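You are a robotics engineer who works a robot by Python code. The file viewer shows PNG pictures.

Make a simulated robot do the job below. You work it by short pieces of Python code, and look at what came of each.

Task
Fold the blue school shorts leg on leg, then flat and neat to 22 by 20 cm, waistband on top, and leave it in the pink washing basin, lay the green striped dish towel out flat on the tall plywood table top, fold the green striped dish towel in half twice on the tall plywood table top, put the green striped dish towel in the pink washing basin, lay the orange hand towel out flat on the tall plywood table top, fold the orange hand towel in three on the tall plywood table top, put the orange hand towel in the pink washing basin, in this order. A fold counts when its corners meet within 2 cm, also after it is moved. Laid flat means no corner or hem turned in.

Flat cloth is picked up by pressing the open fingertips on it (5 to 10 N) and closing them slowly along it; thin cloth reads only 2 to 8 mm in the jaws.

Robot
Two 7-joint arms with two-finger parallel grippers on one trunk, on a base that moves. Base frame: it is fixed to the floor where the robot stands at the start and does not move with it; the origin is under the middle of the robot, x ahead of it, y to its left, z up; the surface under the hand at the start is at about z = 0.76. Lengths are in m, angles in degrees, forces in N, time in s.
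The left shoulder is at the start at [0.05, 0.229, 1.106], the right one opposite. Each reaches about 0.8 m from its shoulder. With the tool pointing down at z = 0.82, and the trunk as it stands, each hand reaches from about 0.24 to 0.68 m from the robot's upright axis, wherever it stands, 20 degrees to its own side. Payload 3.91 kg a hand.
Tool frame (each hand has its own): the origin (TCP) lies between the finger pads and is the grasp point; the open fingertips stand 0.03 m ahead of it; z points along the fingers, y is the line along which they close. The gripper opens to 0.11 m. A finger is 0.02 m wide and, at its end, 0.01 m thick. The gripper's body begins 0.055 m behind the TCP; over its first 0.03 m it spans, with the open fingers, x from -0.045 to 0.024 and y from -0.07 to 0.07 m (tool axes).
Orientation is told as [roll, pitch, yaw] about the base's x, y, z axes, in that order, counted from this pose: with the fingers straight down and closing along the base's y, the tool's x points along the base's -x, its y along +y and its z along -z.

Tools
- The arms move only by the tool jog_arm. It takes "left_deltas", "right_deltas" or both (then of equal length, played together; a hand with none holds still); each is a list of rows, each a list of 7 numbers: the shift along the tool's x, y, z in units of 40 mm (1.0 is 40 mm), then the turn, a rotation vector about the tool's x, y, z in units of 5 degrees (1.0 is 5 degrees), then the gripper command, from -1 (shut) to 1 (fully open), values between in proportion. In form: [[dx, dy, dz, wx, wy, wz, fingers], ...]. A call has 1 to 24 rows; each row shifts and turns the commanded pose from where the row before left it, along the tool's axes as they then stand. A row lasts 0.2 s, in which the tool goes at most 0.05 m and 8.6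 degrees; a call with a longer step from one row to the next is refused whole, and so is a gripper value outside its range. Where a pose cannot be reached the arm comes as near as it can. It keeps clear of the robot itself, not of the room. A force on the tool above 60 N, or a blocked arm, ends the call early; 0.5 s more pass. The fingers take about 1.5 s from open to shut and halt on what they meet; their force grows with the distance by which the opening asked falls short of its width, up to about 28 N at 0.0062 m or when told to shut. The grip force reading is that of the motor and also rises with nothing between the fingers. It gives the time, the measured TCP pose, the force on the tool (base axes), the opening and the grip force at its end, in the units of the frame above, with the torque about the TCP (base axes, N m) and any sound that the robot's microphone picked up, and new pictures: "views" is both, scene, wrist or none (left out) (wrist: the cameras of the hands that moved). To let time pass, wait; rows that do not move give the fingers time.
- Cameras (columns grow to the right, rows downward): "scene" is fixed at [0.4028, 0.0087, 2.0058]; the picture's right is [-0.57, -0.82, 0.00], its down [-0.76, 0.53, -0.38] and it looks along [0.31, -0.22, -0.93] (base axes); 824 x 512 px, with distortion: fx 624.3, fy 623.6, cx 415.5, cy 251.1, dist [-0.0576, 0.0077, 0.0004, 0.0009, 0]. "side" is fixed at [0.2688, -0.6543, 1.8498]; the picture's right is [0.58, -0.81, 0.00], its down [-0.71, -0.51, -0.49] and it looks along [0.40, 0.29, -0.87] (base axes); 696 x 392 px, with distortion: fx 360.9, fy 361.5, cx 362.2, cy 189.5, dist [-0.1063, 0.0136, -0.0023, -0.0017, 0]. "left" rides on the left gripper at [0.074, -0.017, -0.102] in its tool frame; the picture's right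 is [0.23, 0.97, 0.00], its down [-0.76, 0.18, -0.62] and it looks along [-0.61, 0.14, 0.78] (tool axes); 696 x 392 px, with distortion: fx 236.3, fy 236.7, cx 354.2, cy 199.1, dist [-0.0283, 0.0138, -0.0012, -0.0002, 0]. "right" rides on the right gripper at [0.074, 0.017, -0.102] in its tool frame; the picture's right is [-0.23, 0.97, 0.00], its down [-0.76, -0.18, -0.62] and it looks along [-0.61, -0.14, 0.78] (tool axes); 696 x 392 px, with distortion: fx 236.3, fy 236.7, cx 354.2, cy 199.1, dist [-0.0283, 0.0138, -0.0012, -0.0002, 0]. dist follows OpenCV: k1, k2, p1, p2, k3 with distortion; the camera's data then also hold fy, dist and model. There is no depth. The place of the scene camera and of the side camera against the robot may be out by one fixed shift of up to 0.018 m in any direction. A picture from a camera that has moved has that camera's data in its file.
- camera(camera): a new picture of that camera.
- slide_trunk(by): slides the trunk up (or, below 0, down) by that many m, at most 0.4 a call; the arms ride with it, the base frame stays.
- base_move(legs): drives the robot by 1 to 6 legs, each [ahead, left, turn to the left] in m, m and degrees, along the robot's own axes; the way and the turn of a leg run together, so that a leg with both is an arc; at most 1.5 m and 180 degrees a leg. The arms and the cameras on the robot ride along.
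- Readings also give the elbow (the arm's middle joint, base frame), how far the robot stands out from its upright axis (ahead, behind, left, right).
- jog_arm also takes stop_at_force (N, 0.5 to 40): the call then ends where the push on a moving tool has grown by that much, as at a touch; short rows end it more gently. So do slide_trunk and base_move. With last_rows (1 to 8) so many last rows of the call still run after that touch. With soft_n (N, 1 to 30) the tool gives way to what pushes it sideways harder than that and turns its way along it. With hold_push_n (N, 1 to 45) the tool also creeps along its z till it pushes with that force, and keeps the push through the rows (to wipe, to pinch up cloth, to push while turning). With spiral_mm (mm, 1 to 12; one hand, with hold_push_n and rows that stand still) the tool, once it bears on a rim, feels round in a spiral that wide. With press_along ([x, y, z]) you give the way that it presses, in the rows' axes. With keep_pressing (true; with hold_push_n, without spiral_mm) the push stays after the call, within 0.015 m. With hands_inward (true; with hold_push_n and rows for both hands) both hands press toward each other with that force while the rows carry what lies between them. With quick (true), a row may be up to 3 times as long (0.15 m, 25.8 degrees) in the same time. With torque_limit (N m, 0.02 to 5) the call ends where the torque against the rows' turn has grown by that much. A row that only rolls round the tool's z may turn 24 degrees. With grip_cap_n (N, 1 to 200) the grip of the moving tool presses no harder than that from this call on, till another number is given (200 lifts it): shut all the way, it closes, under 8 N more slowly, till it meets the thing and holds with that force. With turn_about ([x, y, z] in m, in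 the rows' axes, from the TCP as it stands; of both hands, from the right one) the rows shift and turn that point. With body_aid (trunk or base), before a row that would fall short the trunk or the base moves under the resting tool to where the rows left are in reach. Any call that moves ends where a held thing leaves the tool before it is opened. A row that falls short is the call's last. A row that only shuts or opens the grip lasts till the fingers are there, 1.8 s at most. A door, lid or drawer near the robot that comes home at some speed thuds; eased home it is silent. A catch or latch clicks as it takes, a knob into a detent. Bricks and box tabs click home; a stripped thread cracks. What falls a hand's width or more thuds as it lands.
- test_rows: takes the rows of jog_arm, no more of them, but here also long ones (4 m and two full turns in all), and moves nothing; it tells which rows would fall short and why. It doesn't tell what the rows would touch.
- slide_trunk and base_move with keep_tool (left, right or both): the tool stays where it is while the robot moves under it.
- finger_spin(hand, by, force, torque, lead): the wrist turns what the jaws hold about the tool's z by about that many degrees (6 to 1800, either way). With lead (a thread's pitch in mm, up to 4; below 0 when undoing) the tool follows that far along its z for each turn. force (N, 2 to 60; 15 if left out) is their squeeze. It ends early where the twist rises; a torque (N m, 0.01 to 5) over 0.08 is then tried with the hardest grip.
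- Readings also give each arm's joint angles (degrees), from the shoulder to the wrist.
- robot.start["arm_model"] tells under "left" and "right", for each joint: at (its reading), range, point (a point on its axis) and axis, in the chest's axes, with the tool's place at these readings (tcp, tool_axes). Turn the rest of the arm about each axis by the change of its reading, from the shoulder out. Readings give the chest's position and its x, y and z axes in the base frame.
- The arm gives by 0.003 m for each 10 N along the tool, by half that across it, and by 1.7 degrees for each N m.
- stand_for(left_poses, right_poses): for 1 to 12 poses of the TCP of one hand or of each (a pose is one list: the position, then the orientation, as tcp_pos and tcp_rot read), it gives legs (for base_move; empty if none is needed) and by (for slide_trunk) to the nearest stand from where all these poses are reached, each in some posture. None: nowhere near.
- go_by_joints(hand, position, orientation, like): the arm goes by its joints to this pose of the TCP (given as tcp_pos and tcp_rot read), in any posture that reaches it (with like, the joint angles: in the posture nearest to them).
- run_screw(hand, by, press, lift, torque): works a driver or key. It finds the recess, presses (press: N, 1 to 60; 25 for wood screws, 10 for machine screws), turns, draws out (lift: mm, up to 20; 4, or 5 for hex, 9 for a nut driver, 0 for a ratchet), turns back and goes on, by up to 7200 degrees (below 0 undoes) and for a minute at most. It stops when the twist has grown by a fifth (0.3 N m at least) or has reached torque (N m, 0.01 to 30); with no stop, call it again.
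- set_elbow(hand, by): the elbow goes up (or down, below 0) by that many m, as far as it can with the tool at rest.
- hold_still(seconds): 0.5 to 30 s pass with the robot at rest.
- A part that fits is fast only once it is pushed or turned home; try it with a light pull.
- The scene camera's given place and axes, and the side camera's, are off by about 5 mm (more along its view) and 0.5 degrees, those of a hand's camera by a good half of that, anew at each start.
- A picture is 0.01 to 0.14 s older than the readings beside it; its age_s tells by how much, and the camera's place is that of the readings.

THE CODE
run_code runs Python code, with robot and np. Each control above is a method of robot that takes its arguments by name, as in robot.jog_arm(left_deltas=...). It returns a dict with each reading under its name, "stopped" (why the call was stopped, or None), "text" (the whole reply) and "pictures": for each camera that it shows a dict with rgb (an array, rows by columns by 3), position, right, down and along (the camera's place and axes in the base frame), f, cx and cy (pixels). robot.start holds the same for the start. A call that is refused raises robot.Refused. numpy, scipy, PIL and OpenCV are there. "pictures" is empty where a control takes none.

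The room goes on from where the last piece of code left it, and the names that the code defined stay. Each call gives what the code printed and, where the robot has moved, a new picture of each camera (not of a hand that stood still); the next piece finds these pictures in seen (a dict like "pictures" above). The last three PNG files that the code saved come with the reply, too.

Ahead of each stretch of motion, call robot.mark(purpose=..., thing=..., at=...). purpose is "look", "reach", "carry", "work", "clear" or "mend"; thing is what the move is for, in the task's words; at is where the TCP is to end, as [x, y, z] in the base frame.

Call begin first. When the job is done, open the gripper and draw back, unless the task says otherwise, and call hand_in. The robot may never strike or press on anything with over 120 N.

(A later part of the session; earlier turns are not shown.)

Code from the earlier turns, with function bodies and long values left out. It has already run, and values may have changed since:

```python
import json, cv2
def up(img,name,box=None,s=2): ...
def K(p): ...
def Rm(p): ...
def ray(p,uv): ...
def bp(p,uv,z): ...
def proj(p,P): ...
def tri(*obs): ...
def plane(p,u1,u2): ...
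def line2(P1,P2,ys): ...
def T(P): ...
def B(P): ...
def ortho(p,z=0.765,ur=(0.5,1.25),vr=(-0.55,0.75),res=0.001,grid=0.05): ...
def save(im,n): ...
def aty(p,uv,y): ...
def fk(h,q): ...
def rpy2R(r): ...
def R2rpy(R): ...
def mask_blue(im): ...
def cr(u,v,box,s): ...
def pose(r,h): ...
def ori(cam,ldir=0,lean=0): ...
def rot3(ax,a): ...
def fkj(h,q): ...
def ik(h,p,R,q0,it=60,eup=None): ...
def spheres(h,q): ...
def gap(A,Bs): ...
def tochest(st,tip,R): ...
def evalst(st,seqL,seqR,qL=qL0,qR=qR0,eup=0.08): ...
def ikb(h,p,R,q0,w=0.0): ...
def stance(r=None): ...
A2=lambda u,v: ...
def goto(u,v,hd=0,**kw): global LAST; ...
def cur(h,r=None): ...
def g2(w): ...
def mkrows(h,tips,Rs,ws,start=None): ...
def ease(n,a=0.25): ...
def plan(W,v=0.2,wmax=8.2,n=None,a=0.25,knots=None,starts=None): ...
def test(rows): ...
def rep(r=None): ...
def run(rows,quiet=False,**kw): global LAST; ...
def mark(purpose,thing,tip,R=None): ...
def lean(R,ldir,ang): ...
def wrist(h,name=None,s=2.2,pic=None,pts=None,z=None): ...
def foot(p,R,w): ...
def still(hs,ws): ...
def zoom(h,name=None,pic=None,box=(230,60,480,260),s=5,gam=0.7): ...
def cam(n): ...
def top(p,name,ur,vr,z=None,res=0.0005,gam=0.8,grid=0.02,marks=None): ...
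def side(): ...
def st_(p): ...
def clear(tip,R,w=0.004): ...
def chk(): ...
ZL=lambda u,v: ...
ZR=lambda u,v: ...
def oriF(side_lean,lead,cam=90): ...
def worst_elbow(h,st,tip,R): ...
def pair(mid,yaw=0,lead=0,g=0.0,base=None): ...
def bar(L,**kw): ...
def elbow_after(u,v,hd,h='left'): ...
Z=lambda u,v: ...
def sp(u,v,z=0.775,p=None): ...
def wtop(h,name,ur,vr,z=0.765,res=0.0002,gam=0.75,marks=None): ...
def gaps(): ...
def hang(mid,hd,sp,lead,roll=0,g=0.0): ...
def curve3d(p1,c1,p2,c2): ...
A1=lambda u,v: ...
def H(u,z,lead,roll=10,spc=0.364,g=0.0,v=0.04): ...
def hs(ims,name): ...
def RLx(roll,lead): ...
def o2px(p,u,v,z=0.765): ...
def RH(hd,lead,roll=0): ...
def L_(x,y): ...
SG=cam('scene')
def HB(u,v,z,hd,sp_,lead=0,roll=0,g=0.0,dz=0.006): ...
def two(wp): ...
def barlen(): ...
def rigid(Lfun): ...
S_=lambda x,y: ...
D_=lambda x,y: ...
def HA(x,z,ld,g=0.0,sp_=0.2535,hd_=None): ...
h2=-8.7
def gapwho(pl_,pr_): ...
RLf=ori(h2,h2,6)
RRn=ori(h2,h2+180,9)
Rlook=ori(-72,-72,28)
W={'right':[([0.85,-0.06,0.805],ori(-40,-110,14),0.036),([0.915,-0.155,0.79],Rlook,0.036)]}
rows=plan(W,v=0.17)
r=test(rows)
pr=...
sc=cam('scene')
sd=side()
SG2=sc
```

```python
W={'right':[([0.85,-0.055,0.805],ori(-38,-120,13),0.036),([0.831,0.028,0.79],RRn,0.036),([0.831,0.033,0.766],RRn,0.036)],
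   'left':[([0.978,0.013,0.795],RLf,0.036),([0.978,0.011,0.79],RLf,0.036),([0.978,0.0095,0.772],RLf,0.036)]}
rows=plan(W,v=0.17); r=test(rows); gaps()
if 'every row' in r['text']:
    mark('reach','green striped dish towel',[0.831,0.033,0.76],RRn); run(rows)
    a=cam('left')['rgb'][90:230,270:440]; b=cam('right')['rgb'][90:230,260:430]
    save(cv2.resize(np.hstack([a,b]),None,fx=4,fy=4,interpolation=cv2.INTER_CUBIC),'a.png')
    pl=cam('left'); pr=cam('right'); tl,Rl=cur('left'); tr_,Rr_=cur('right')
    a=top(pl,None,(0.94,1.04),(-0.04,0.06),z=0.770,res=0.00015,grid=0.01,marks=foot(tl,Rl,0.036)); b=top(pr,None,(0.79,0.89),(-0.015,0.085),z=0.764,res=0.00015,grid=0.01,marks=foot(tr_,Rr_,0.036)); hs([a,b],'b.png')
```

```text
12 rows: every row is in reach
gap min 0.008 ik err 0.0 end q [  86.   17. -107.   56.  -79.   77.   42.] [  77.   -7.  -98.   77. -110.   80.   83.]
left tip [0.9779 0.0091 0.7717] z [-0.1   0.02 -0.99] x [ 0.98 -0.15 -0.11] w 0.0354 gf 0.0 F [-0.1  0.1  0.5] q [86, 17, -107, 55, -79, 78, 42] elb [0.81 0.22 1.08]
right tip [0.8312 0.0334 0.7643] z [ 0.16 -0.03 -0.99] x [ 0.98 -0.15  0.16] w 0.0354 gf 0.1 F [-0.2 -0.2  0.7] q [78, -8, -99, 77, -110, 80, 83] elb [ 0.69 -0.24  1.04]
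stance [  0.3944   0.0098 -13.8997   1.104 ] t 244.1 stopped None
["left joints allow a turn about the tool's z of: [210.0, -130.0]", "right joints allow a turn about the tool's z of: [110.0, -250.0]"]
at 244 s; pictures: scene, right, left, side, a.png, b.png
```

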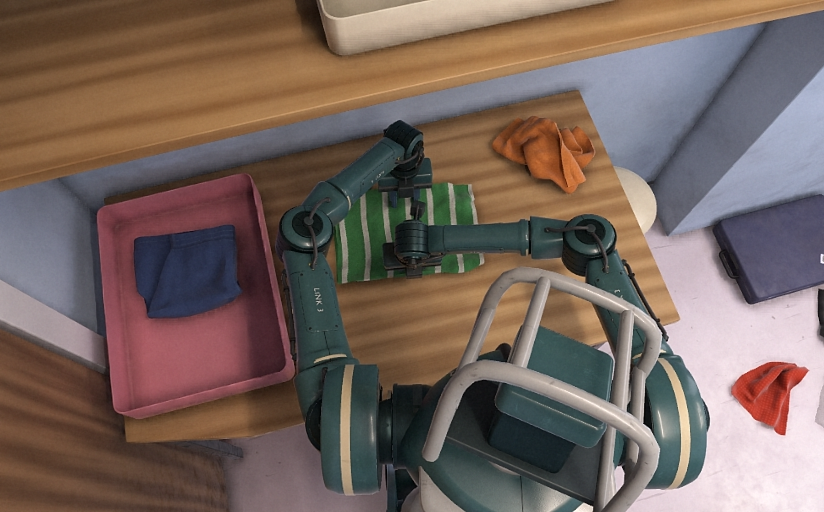

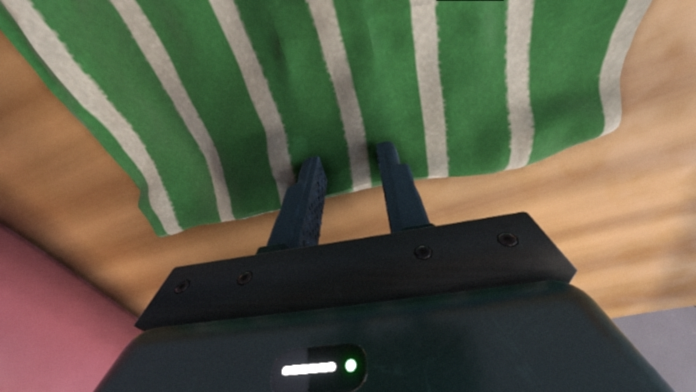

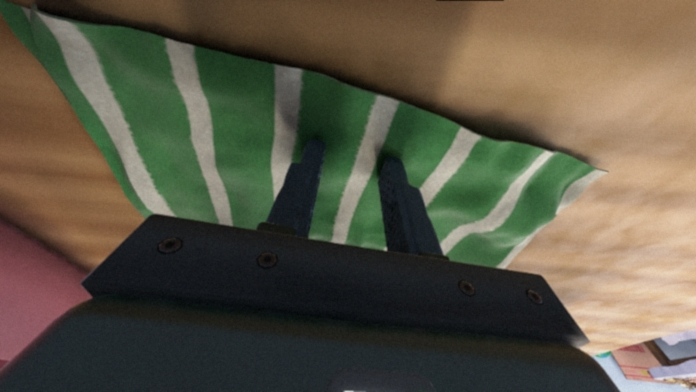

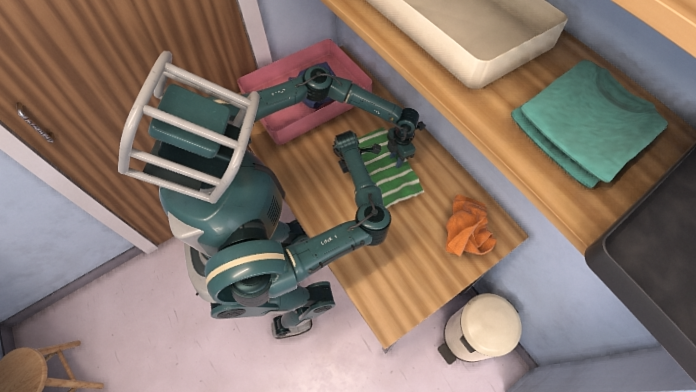

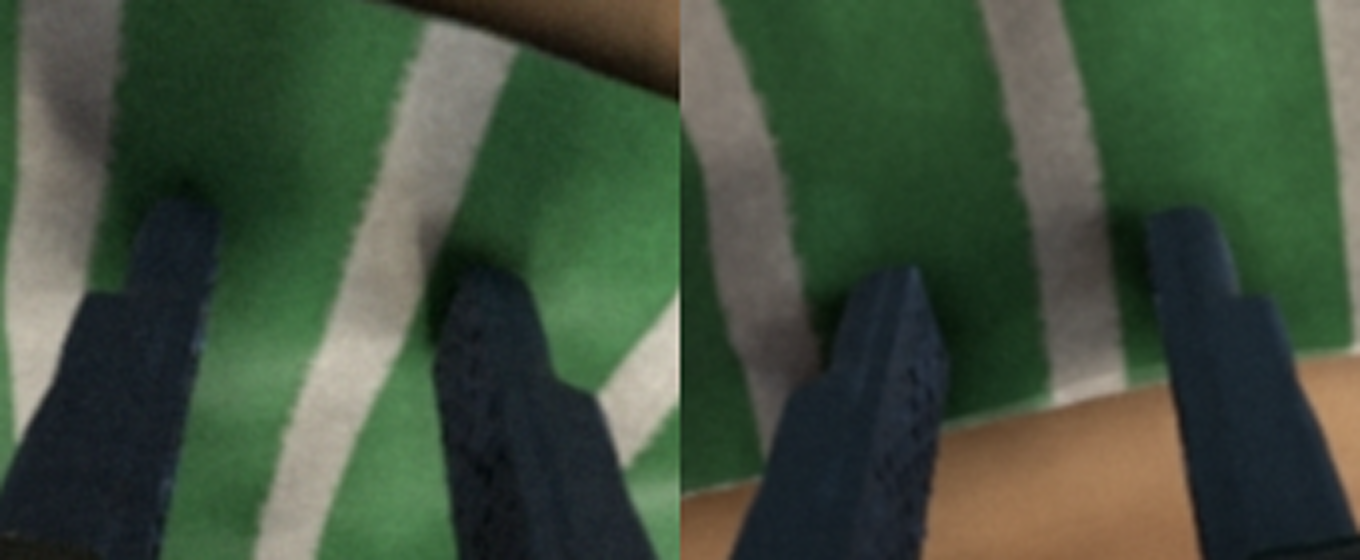

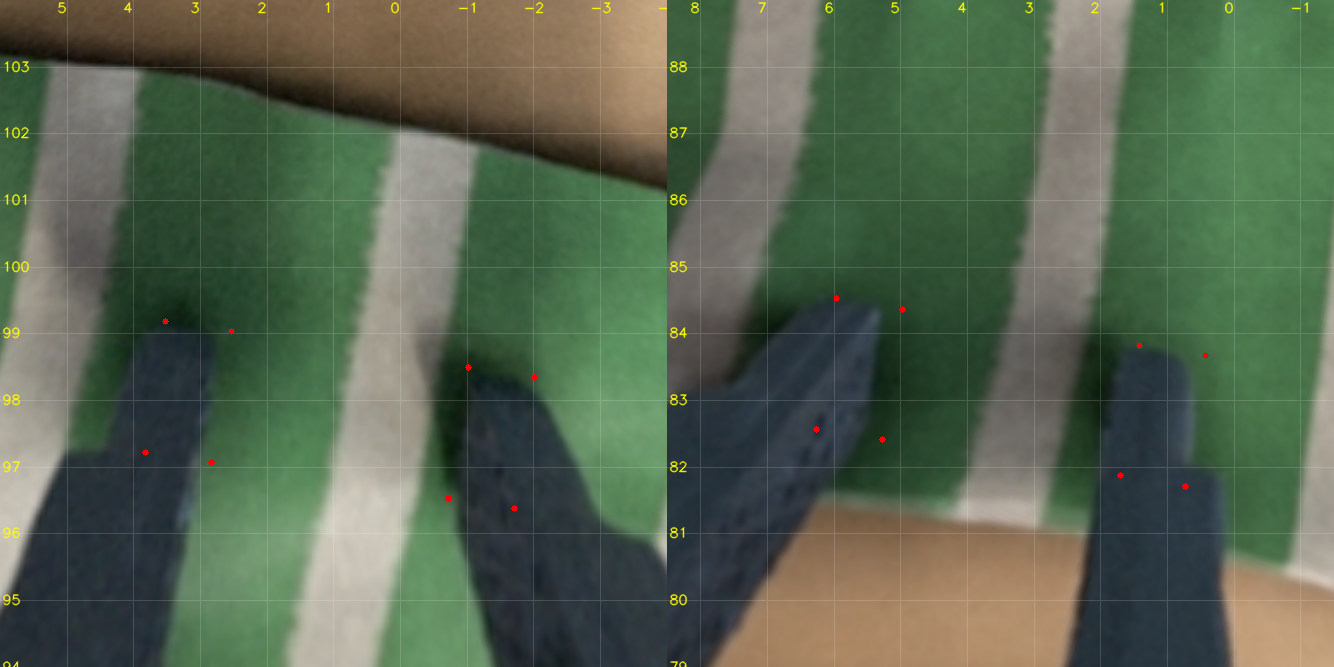

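```python
mark('work','green striped dish towel',[0.831,0.033,0.759],RRn)
run(still(['left','right'],[0.036]*6),hold_push_n=7)
run(still(['left','right'],[0.036,0.031,0.026,0.021,0.016,0.011,0.006,0.0,0.0]),hold_push_n=7)
pl=cam('left'); pr=cam('right'); sc=cam('scene'); sd=side()
a=pl['rgb'][60:230,270:440]; b=pr['rgb'][60:230,260:430]
save(cv2.resize(np.hstack([a,b]),None,fx=4,fy=4,interpolation=cv2.INTER_CUBIC),'a.png')
top(sc,'b.png',(0.78,1.10),(-0.17,0.23),res=0.00035); top(pl,'c.png',(0.93,1.07),(-0.17,0.19),z=0.768,res=0.00028,grid=0.01)
```

```text
left tip [0.9771 0.0092 0.7662] z [-0.1   0.01 -1.  ] x [ 0.98 -0.15 -0.1 ] w 0.0357 gf 0.0 F [ 0.  -0.4  7.5] q [85, 17, -107, 56, -80, 77, 42] elb [0.81 0.22 1.07]
right tip [0.8322 0.034  0.7599] z [ 0.16 -0.03 -0.99] x [ 0.98 -0.15  0.16] w 0.035 gf 0.2 F [0.7 0.8 4.8] q [77, -8, -99, 76, -110, 79, 83] elb [ 0.69 -0.23  1.03]
stance [  0.3936   0.0099 -13.8997   1.1041] t 245.5 stopped None
["left joints allow a turn about the tool's z of: [210.0, -130.0]", "right joints allow a turn about the tool's z of: [110.0, -250.0]"]
left tip [0.977  0.0086 0.7662] z [-0.1   0.02 -1.  ] x [ 0.98 -0.15 -0.1 ] w 0.002 gf 27.6 F [ 0.3 -0.3  6.7] q [85, 17, -107, 55, -80, 77, 42] elb [0.81 0.22 1.07]
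right tip [0.8325 0.0335 0.7586] z [ 0.15 -0.03 -0.99] x [ 0.98 -0.15  0.16] w 0.002 gf 28.8 F [ 0.1 -0.7  7.9] q [77, -8, -99, 76, -110, 79, 82] elb [ 0.69 -0.23  1.03]
stance [  0.3935   0.0098 -13.8997   1.104 ] t 249.8 stopped None
["left joints allow a turn about the tool's z of: [210.0, -130.0]", "right joints allow a turn about the tool's z of: [110.0, -250.0]"]
at 250 s; pictures: scene, right, left, side, a.png, b.png, c.png
```

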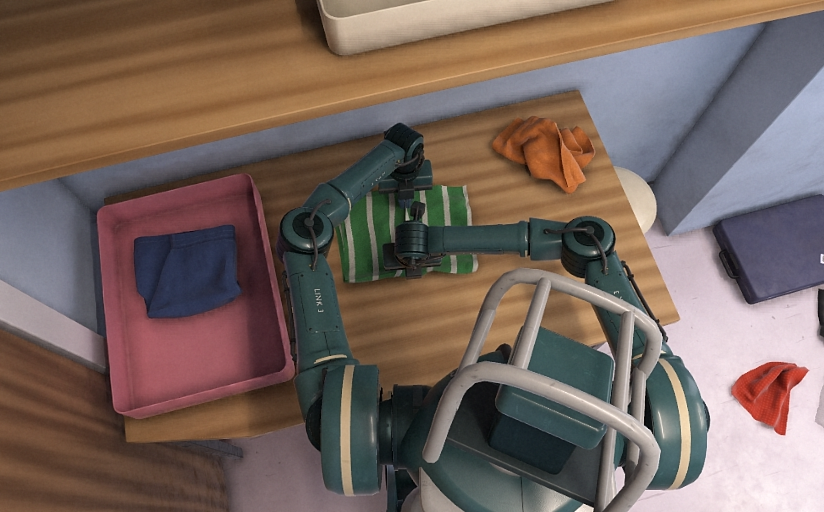

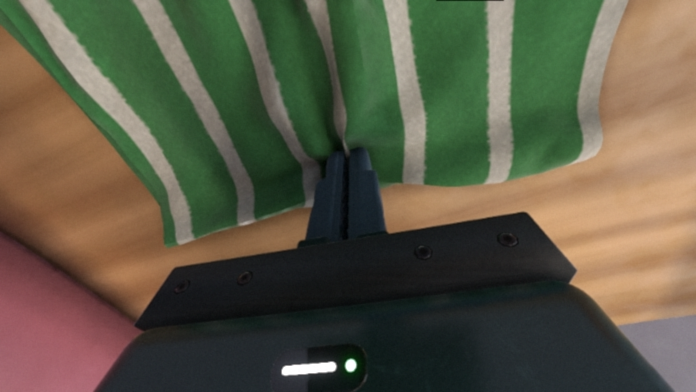

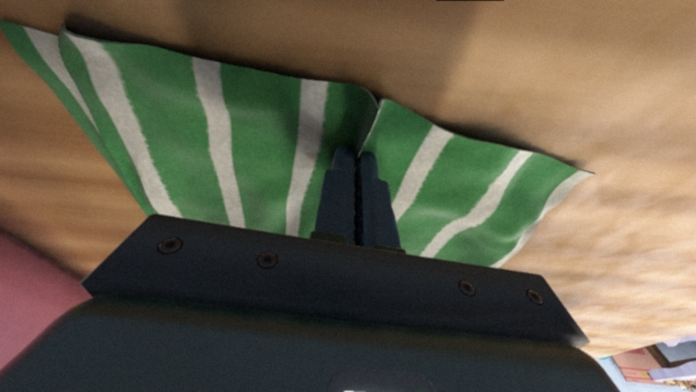

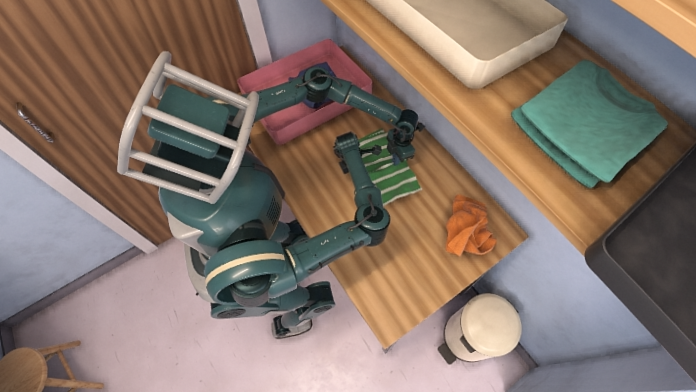

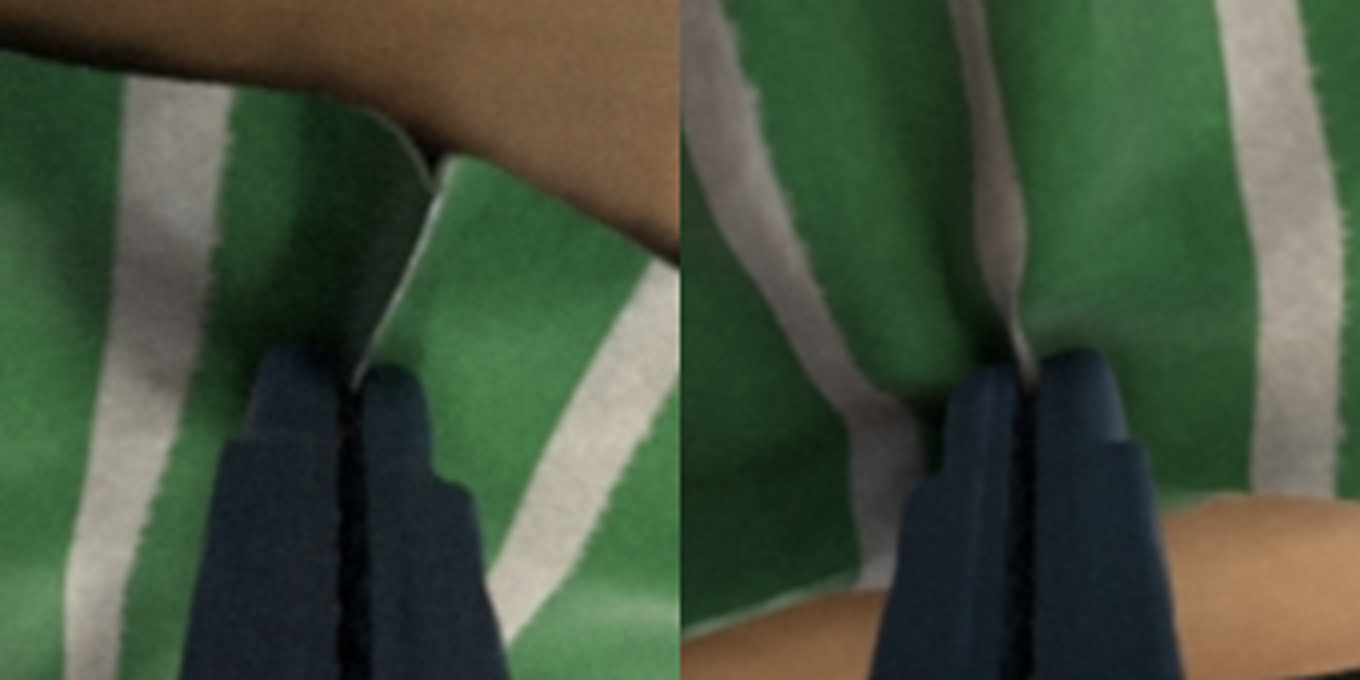

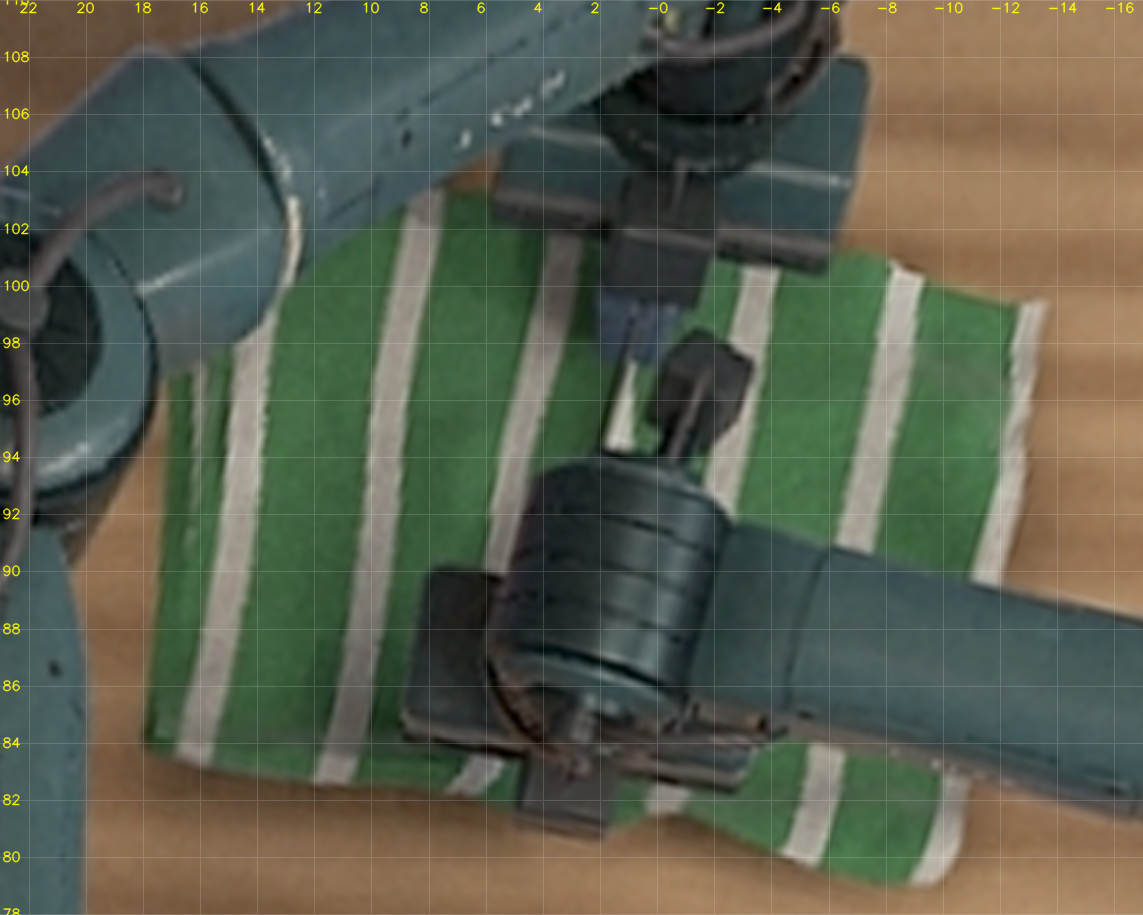

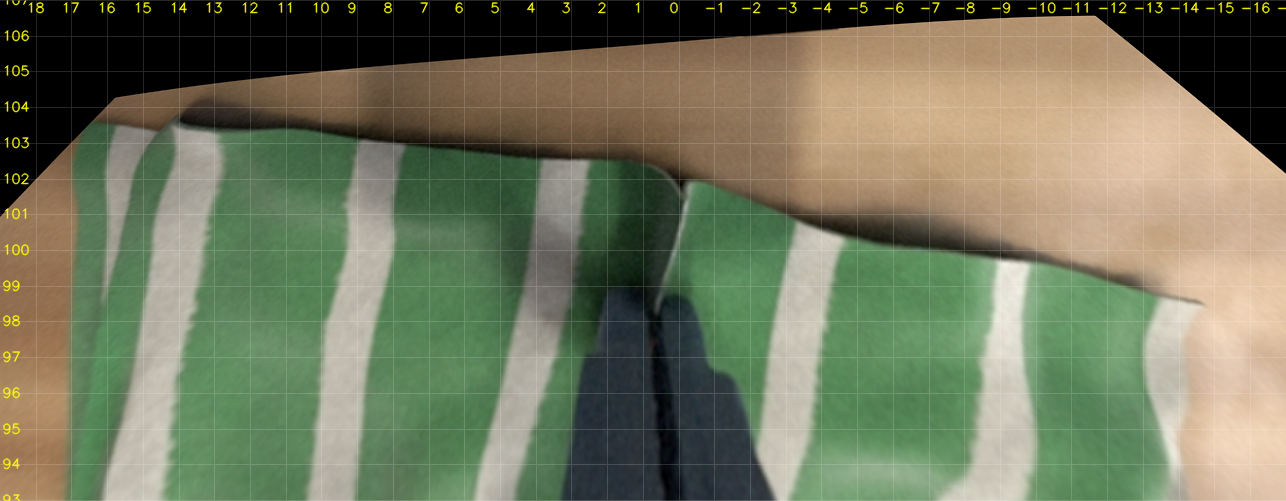

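```python
rep()
```

```text
left tip [0.977  0.0086 0.7662] z [-0.1   0.02 -1.  ] x [ 0.98 -0.15 -0.1 ] w 0.002 gf 27.6 F [ 0.3 -0.3  6.7] q [85, 17, -107, 55, -80, 77, 42] elb [0.81 0.22 1.07]
right tip [0.8325 0.0335 0.7586] z [ 0.15 -0.03 -0.99] x [ 0.98 -0.15  0.16] w 0.002 gf 28.8 F [ 0.1 -0.7  7.9] q [77, -8, -99, 76, -110, 79, 82] elb [ 0.69 -0.23  1.03]
stance [  0.3935   0.0098 -13.8997   1.104 ] t 249.8 stopped None
["left joints allow a turn about the tool's z of: [210.0, -130.0]", "right joints allow a turn about the tool's z of: [110.0, -250.0]"]
at 250 s; pictures: none, as the robot has not moved
```

```python
ps=cam('scene'); pd=side(); pl=cam('left'); pr=cam('right')
a=top(ps,None,(0.74,1.10),(-0.20,0.24),res=0.0006); b=top(pd,None,(0.74,1.10),(-0.20,0.24),res=0.0006)
hs([a,b],'a.png')
up((255*(pl['rgb']/255.)**0.7).astype(np.uint8),'l.png',None,2.2)
up((255*(pr['rgb']/255.)**0.7).astype(np.uint8),'r.png',None,2.2)
```

```text
at 250 s; pictures: a.png, l.png, r.png
```

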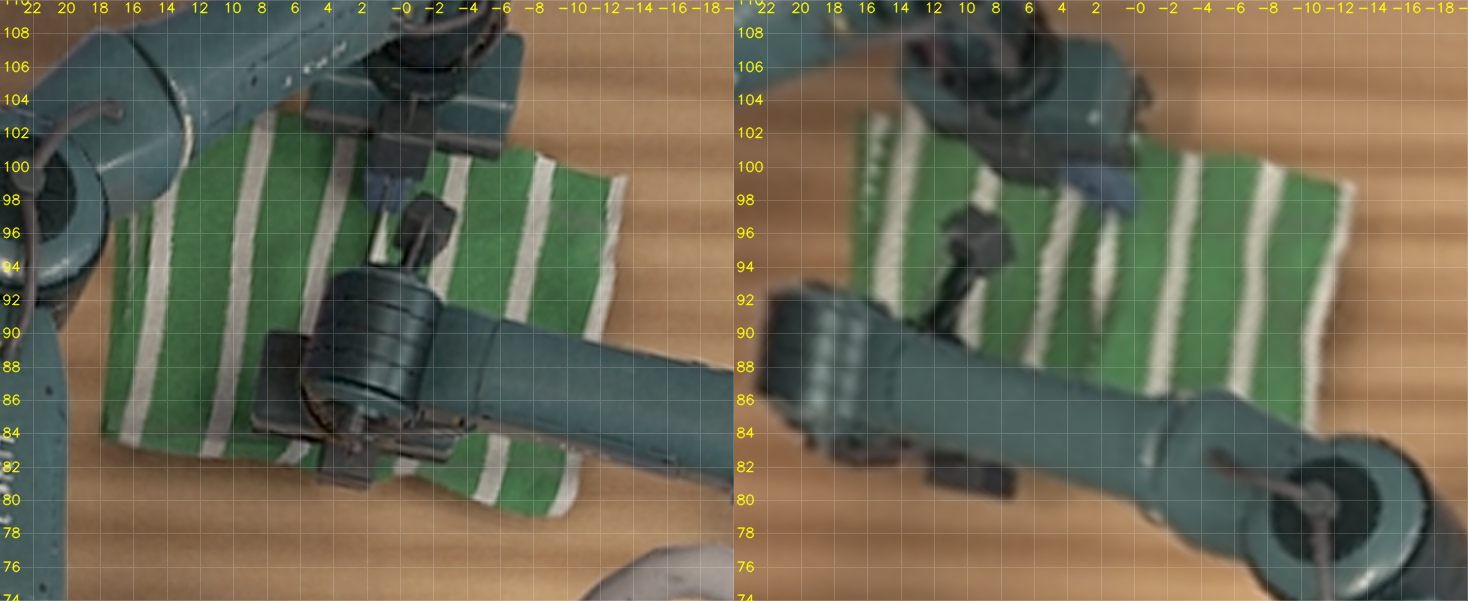

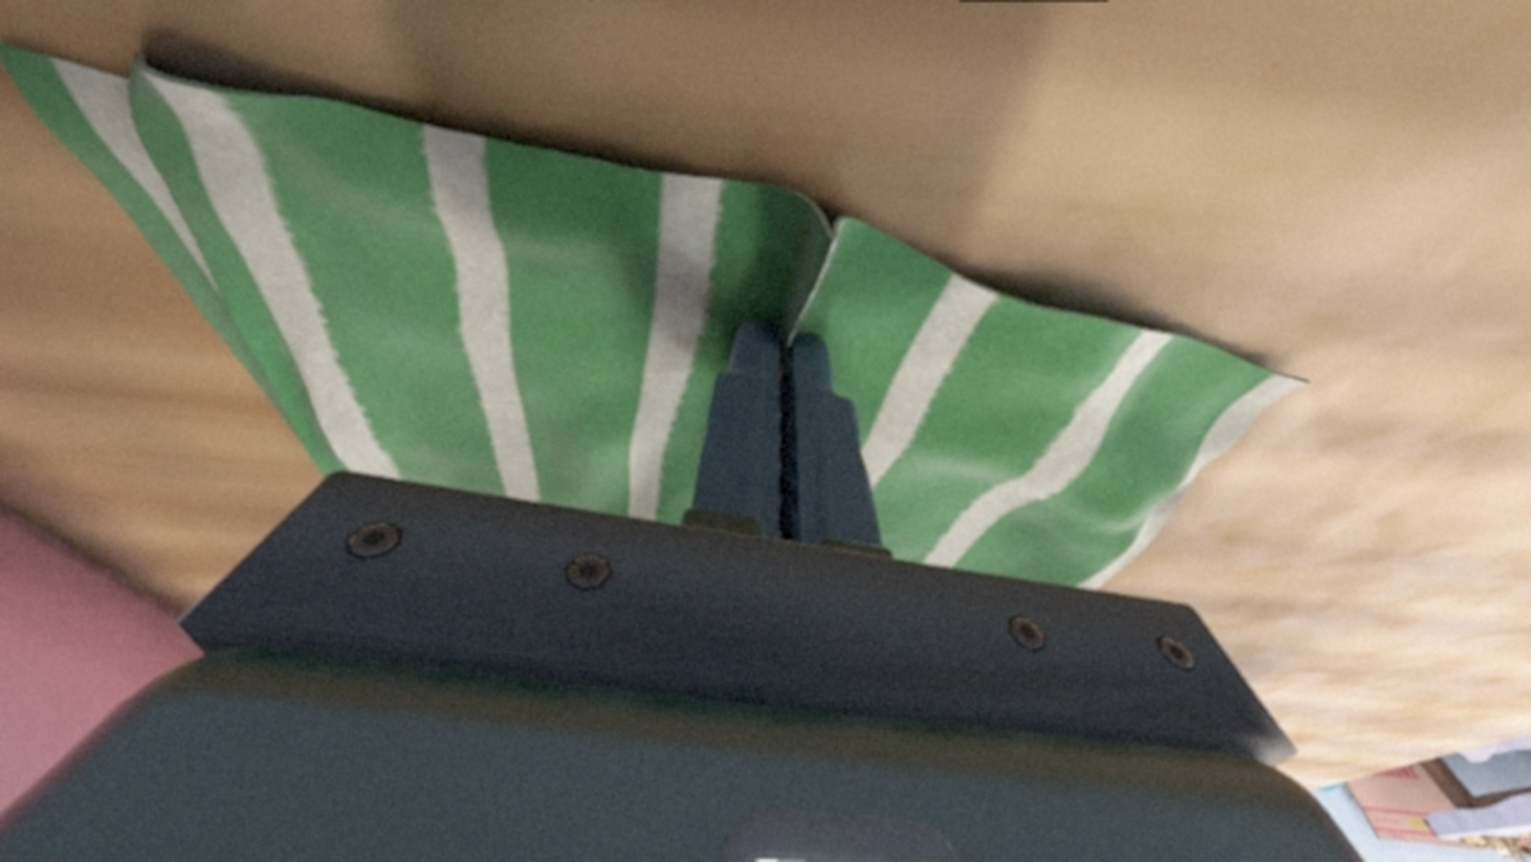

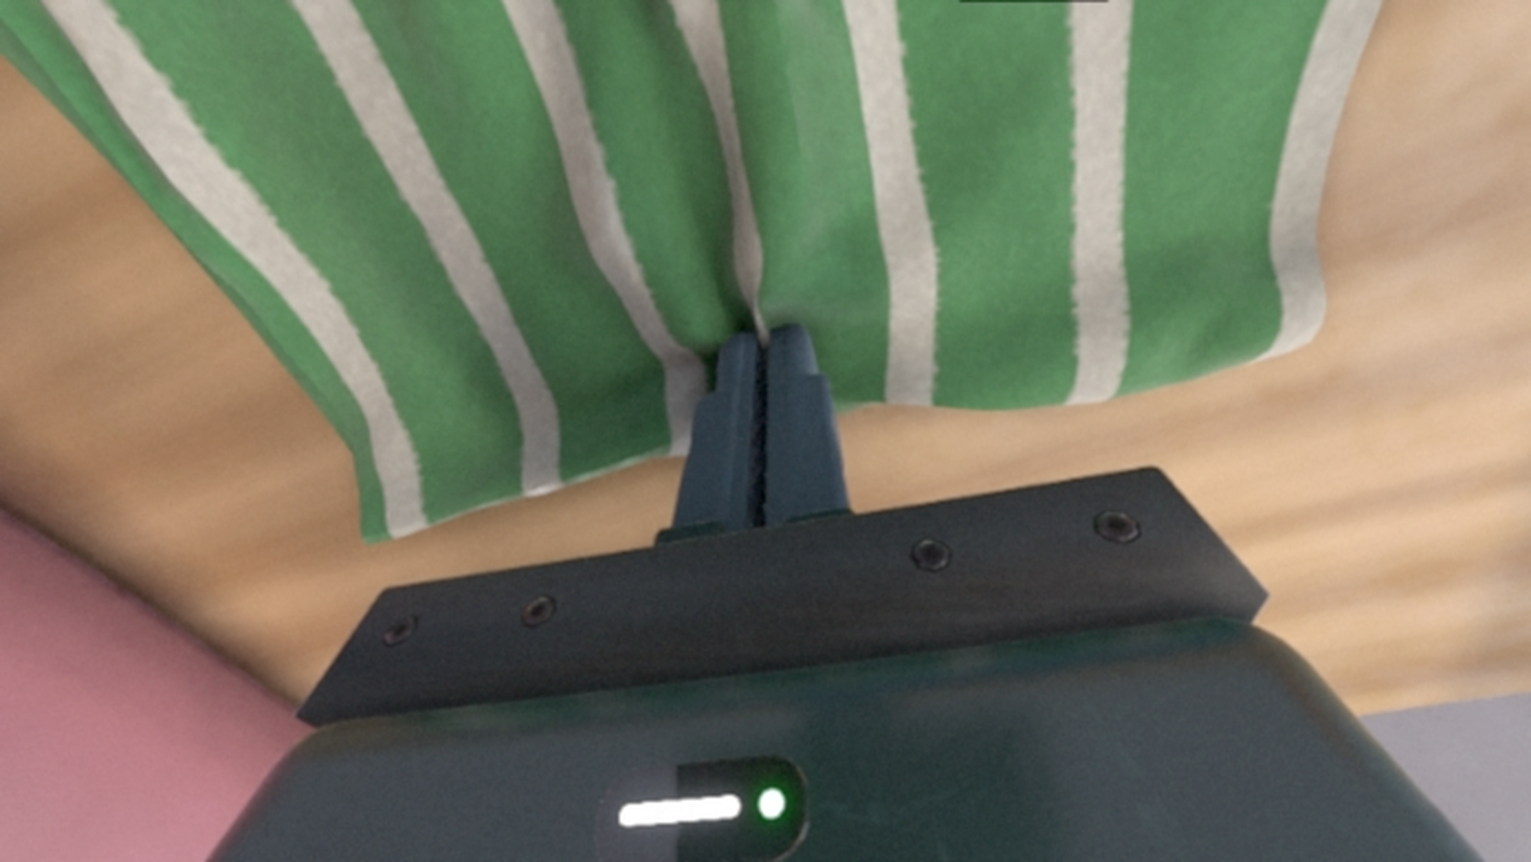

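```python
print(type(SG2), SG2.keys() if isinstance(SG2,dict) else '')
p2=SG2 if 'rgb' in SG2 else SG2.get('scene')
pg=SG if 'rgb' in SG else SG.get('scene')
a=top(p2,None,(0.70,1.14),(-0.22,0.24),res=0.0006); b=top(ps,None,(0.70,1.14),(-0.22,0.24),res=0.0006)
hs([a,b],'a.png')
top(pl,'b.png',(0.90,1.08),(-0.16,0.22),res=0.0003)
top(pr,'c.png',(0.78,0.98),(-0.16,0.22),res=0.0003)
```

```text
<class 'dict'> dict_keys(['position', 'right', 'down', 'along', 'f', 'cx', 'cy', 'fy', 'dist', 'model', 'age_s', 'rgb'])
at 250 s; pictures: a.png, b.png, c.png
```

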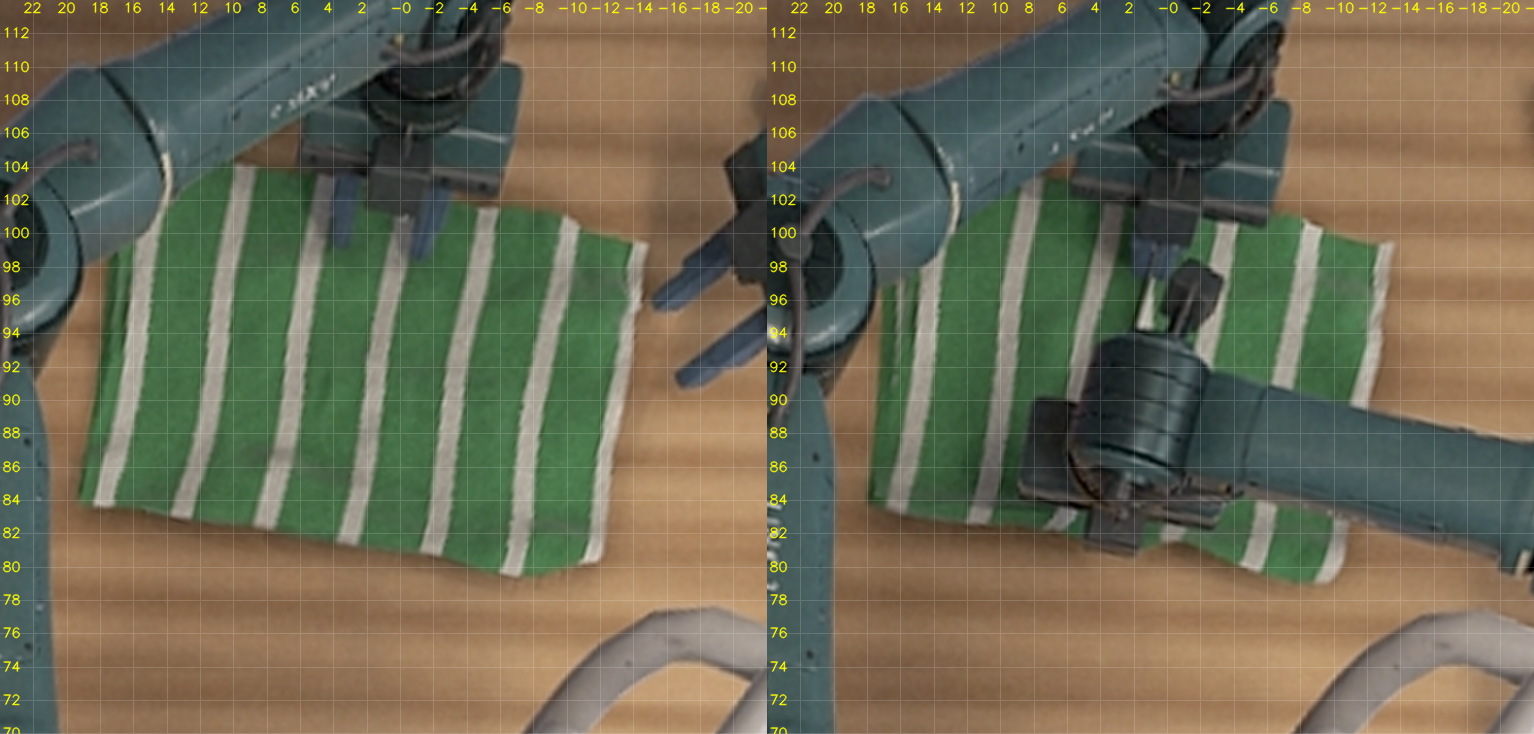

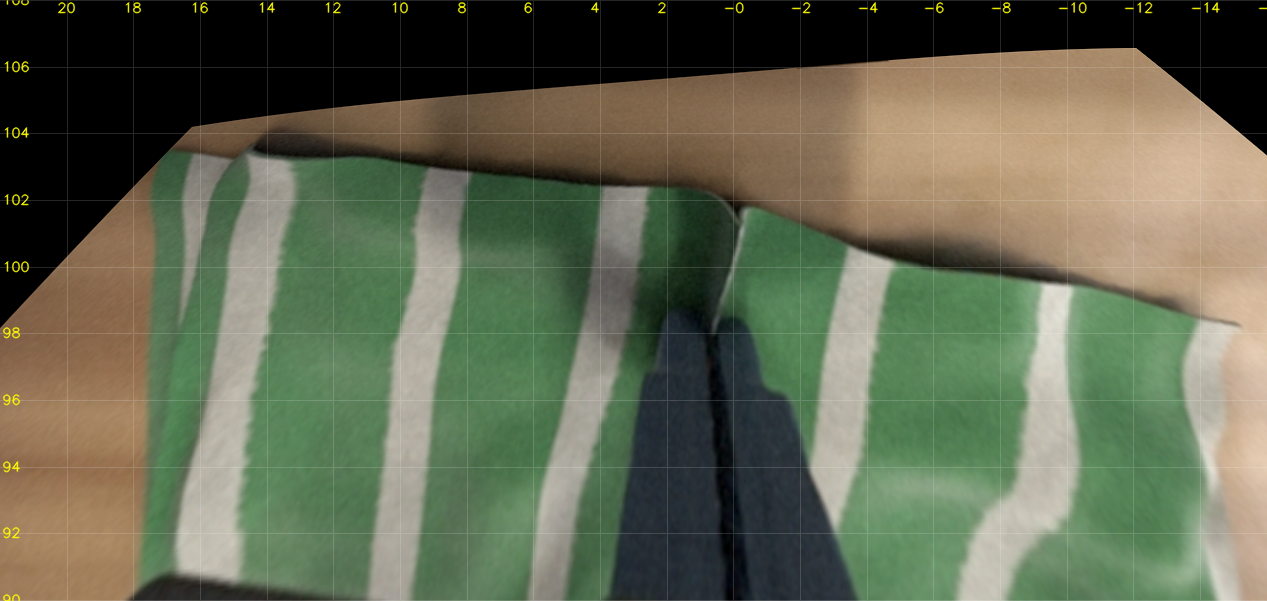

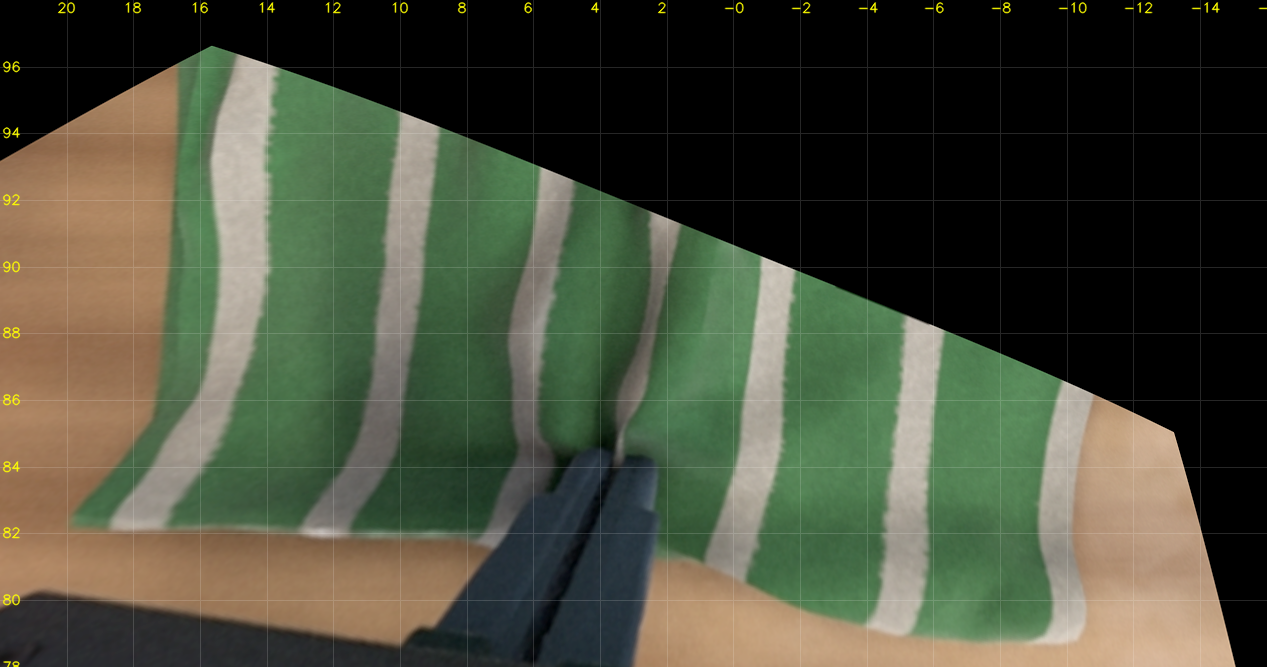

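```python
PL0=pl
ws=[0.006,0.011,0.016,0.021,0.026,0.030,0.034,0.034]
dw=np.diff([0.002]+ws); sh=-0.0065*dw/dw.sum()
tl,Rl=cur('left'); print(Rl[:,1])
mark('mend','green striped dish towel',tl+[0.001,0.0064,0],Rl)
run({'left':[[0,s/0.04,0,0,0,0,g2(w)] for s,w in zip(sh,ws)]},hold_push_n=5)
pl=cam('left'); ps=cam('scene'); pd=side()
a=top(ps,None,(0.78,1.08),(-0.17,0.21),res=0.0005); b=top(pd,None,(0.78,1.08),(-0.17,0.21),res=0.0005)
hs([a,b],'a.png')
top(pl,'b.png',(0.90,1.08),(-0.16,0.22),res=0.0003)
```

```text
[-0.1482 -0.989  -0.0035]
left tip [0.9782 0.0154 0.7664] z [-0.1   0.02 -1.  ] x [ 0.98 -0.14 -0.1 ] w 0.0337 gf 0.2 F [-0.7  0.3  5.7] q [85, 18, -107, 56, -80, 77, 42] elb [0.81 0.23 1.07]
right tip [0.8324 0.0335 0.7586] z [ 0.16 -0.03 -0.99] x [ 0.98 -0.15  0.16] w 0.002 gf 28.4 F [ 0.3 -0.3  8. ] q [77, -8, -99, 76, -110, 79, 82] elb [ 0.69 -0.24  1.03]
stance [  0.3935   0.0099 -13.8997   1.104 ] t 252.6 stopped None
["left joints allow a turn about the tool's z of: [210.0, -130.0]"]
at 253 s; pictures: scene, left, side, a.png, b.png
```

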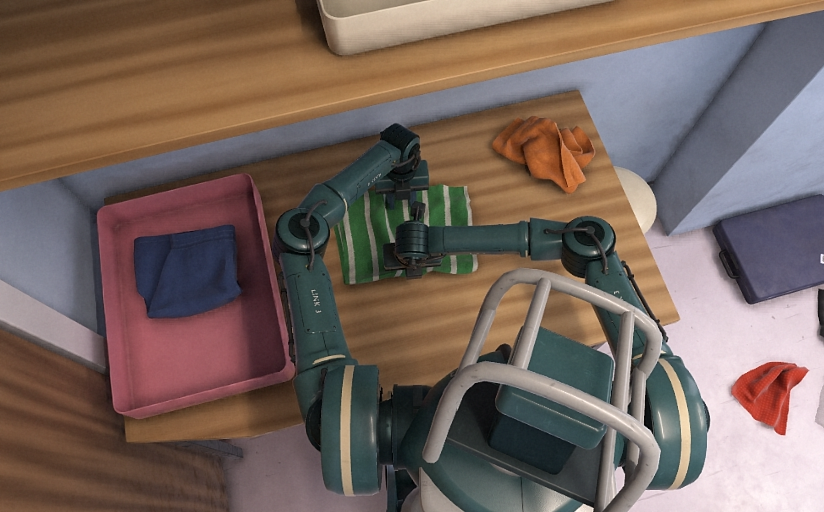

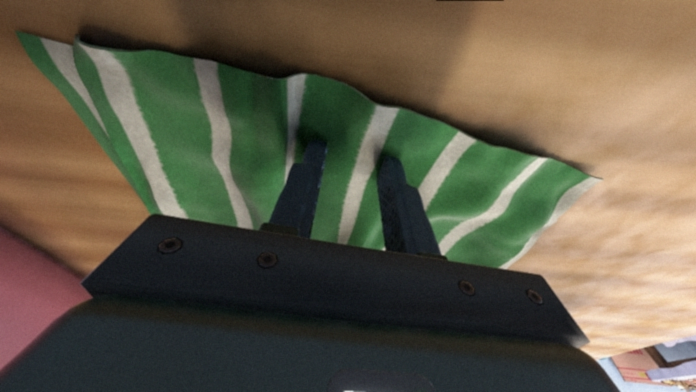

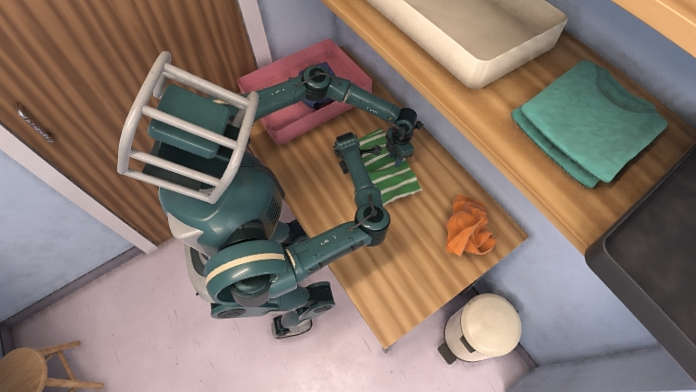

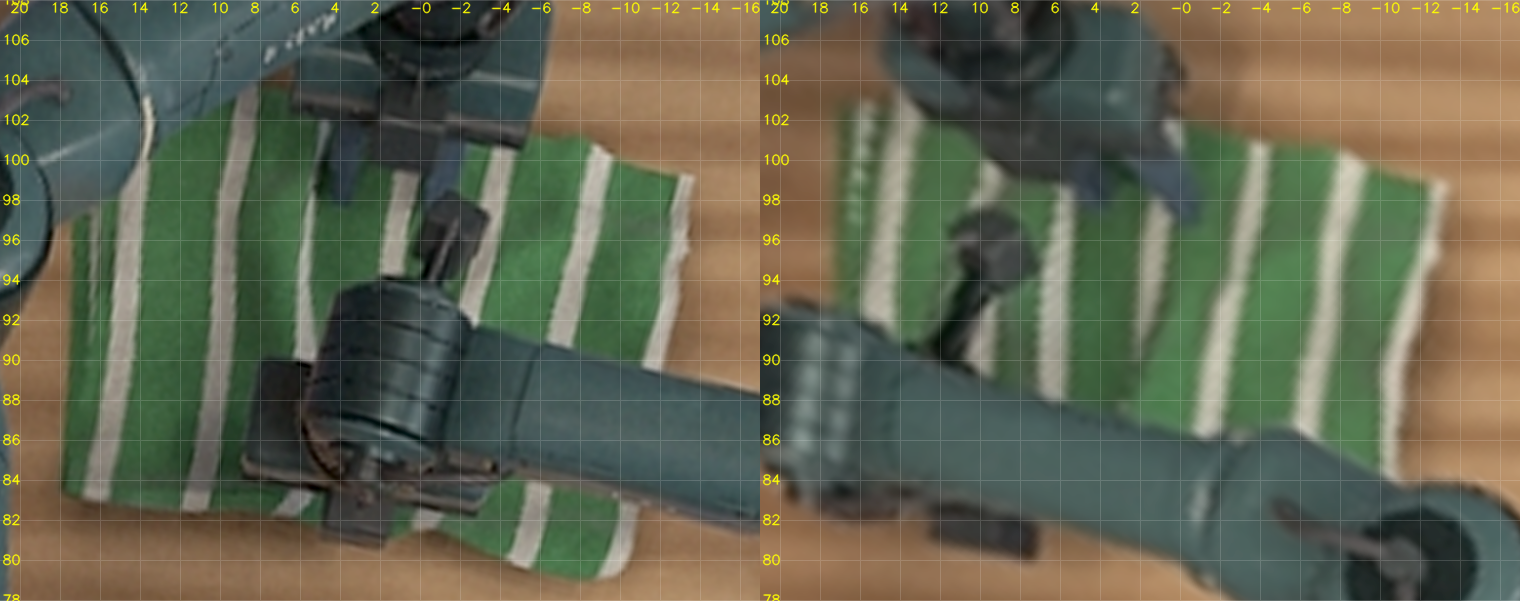

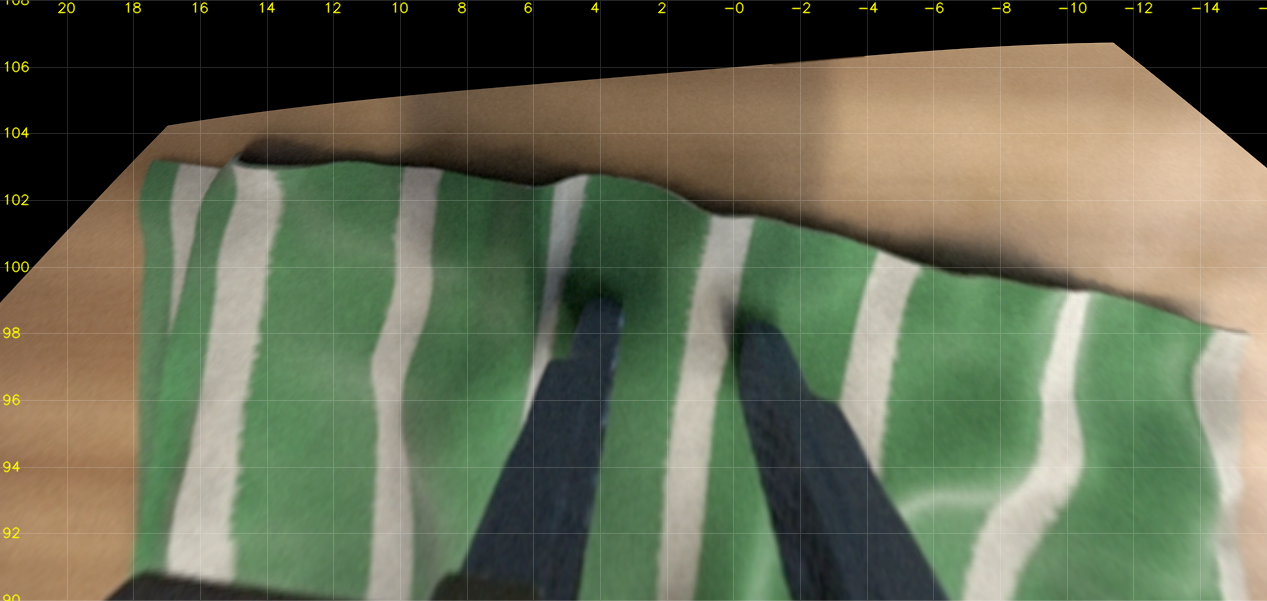

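```python
tl,Rl=cur('left'); l0=-Rl[:,1]; Pr=tl-l0*(0.017+0.005)+[0,0,0.0006]
Rs=lean(Rl,h2-90,2.5); l1=-Rs[:,1]; print(l0,l1)
ws=[0.038,0.043,0.049,0.056,0.063,0.070,0.077,0.084,0.091,0.098,0.104,0.109,0.109]
Rr=[lean(Rl,h2-90,a) for a in [1.2,2.2]+[2.5]*11]
tips=np.array([Pr-R[:,1]*(w/2+0.005) for w,R in zip(ws,Rr)])
plan.tr={'left':(tips,np.array(Rr),np.array(ws))}
rows={'left':mkrows('left',*plan.tr['left'],None)}
r=test(rows); gaps()
if 'every row' in r['text']:
    mark('mend','green striped dish towel',tips[-1],Rs); run(rows)
    pl=cam('left'); ps=cam('scene'); pd=side()
    a=top(ps,None,(0.78,1.08),(-0.17,0.21),res=0.0005); b=top(pd,None,(0.78,1.08),(-0.17,0.21),res=0.0005)
    hs([a,b],'a.png')
    top(pl,'b.png',(0.90,1.08),(-0.16,0.22),res=0.0003)
```

```text
[0.1445 0.9895 0.0017] [0.1444 0.9885 0.0454]
13 rows: every row is in reach
gap min 0.006 ik err 0.0 end q [  87.   22. -108.   59.  -81.   78.   42.] [  77.   -8.  -99.   76. -110.   79.   82.]
left tip [0.9836 0.0521 0.7692] z [-0.09  0.05 -0.99] x [ 0.98 -0.14 -0.1 ] w 0.1088 gf 0.3 F [-0.6 -0.7  3.5] q [86, 22, -108, 59, -81, 78, 41] elb [0.81 0.25 1.08]
right tip [0.8325 0.0335 0.7586] z [ 0.15 -0.03 -0.99] x [ 0.98 -0.15  0.16] w 0.002 gf 28.3 F [-0.1 -0.1  8.3] q [77, -8, -99, 76, -110, 79, 82] elb [ 0.69 -0.24  1.03]
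stance [  0.3936   0.0099 -13.8997   1.104 ] t 255.4 stopped None
["left joints allow a turn about the tool's z of: [210.0, -130.0]"]
at 255 s; pictures: scene, left, side, a.png, b.png
```

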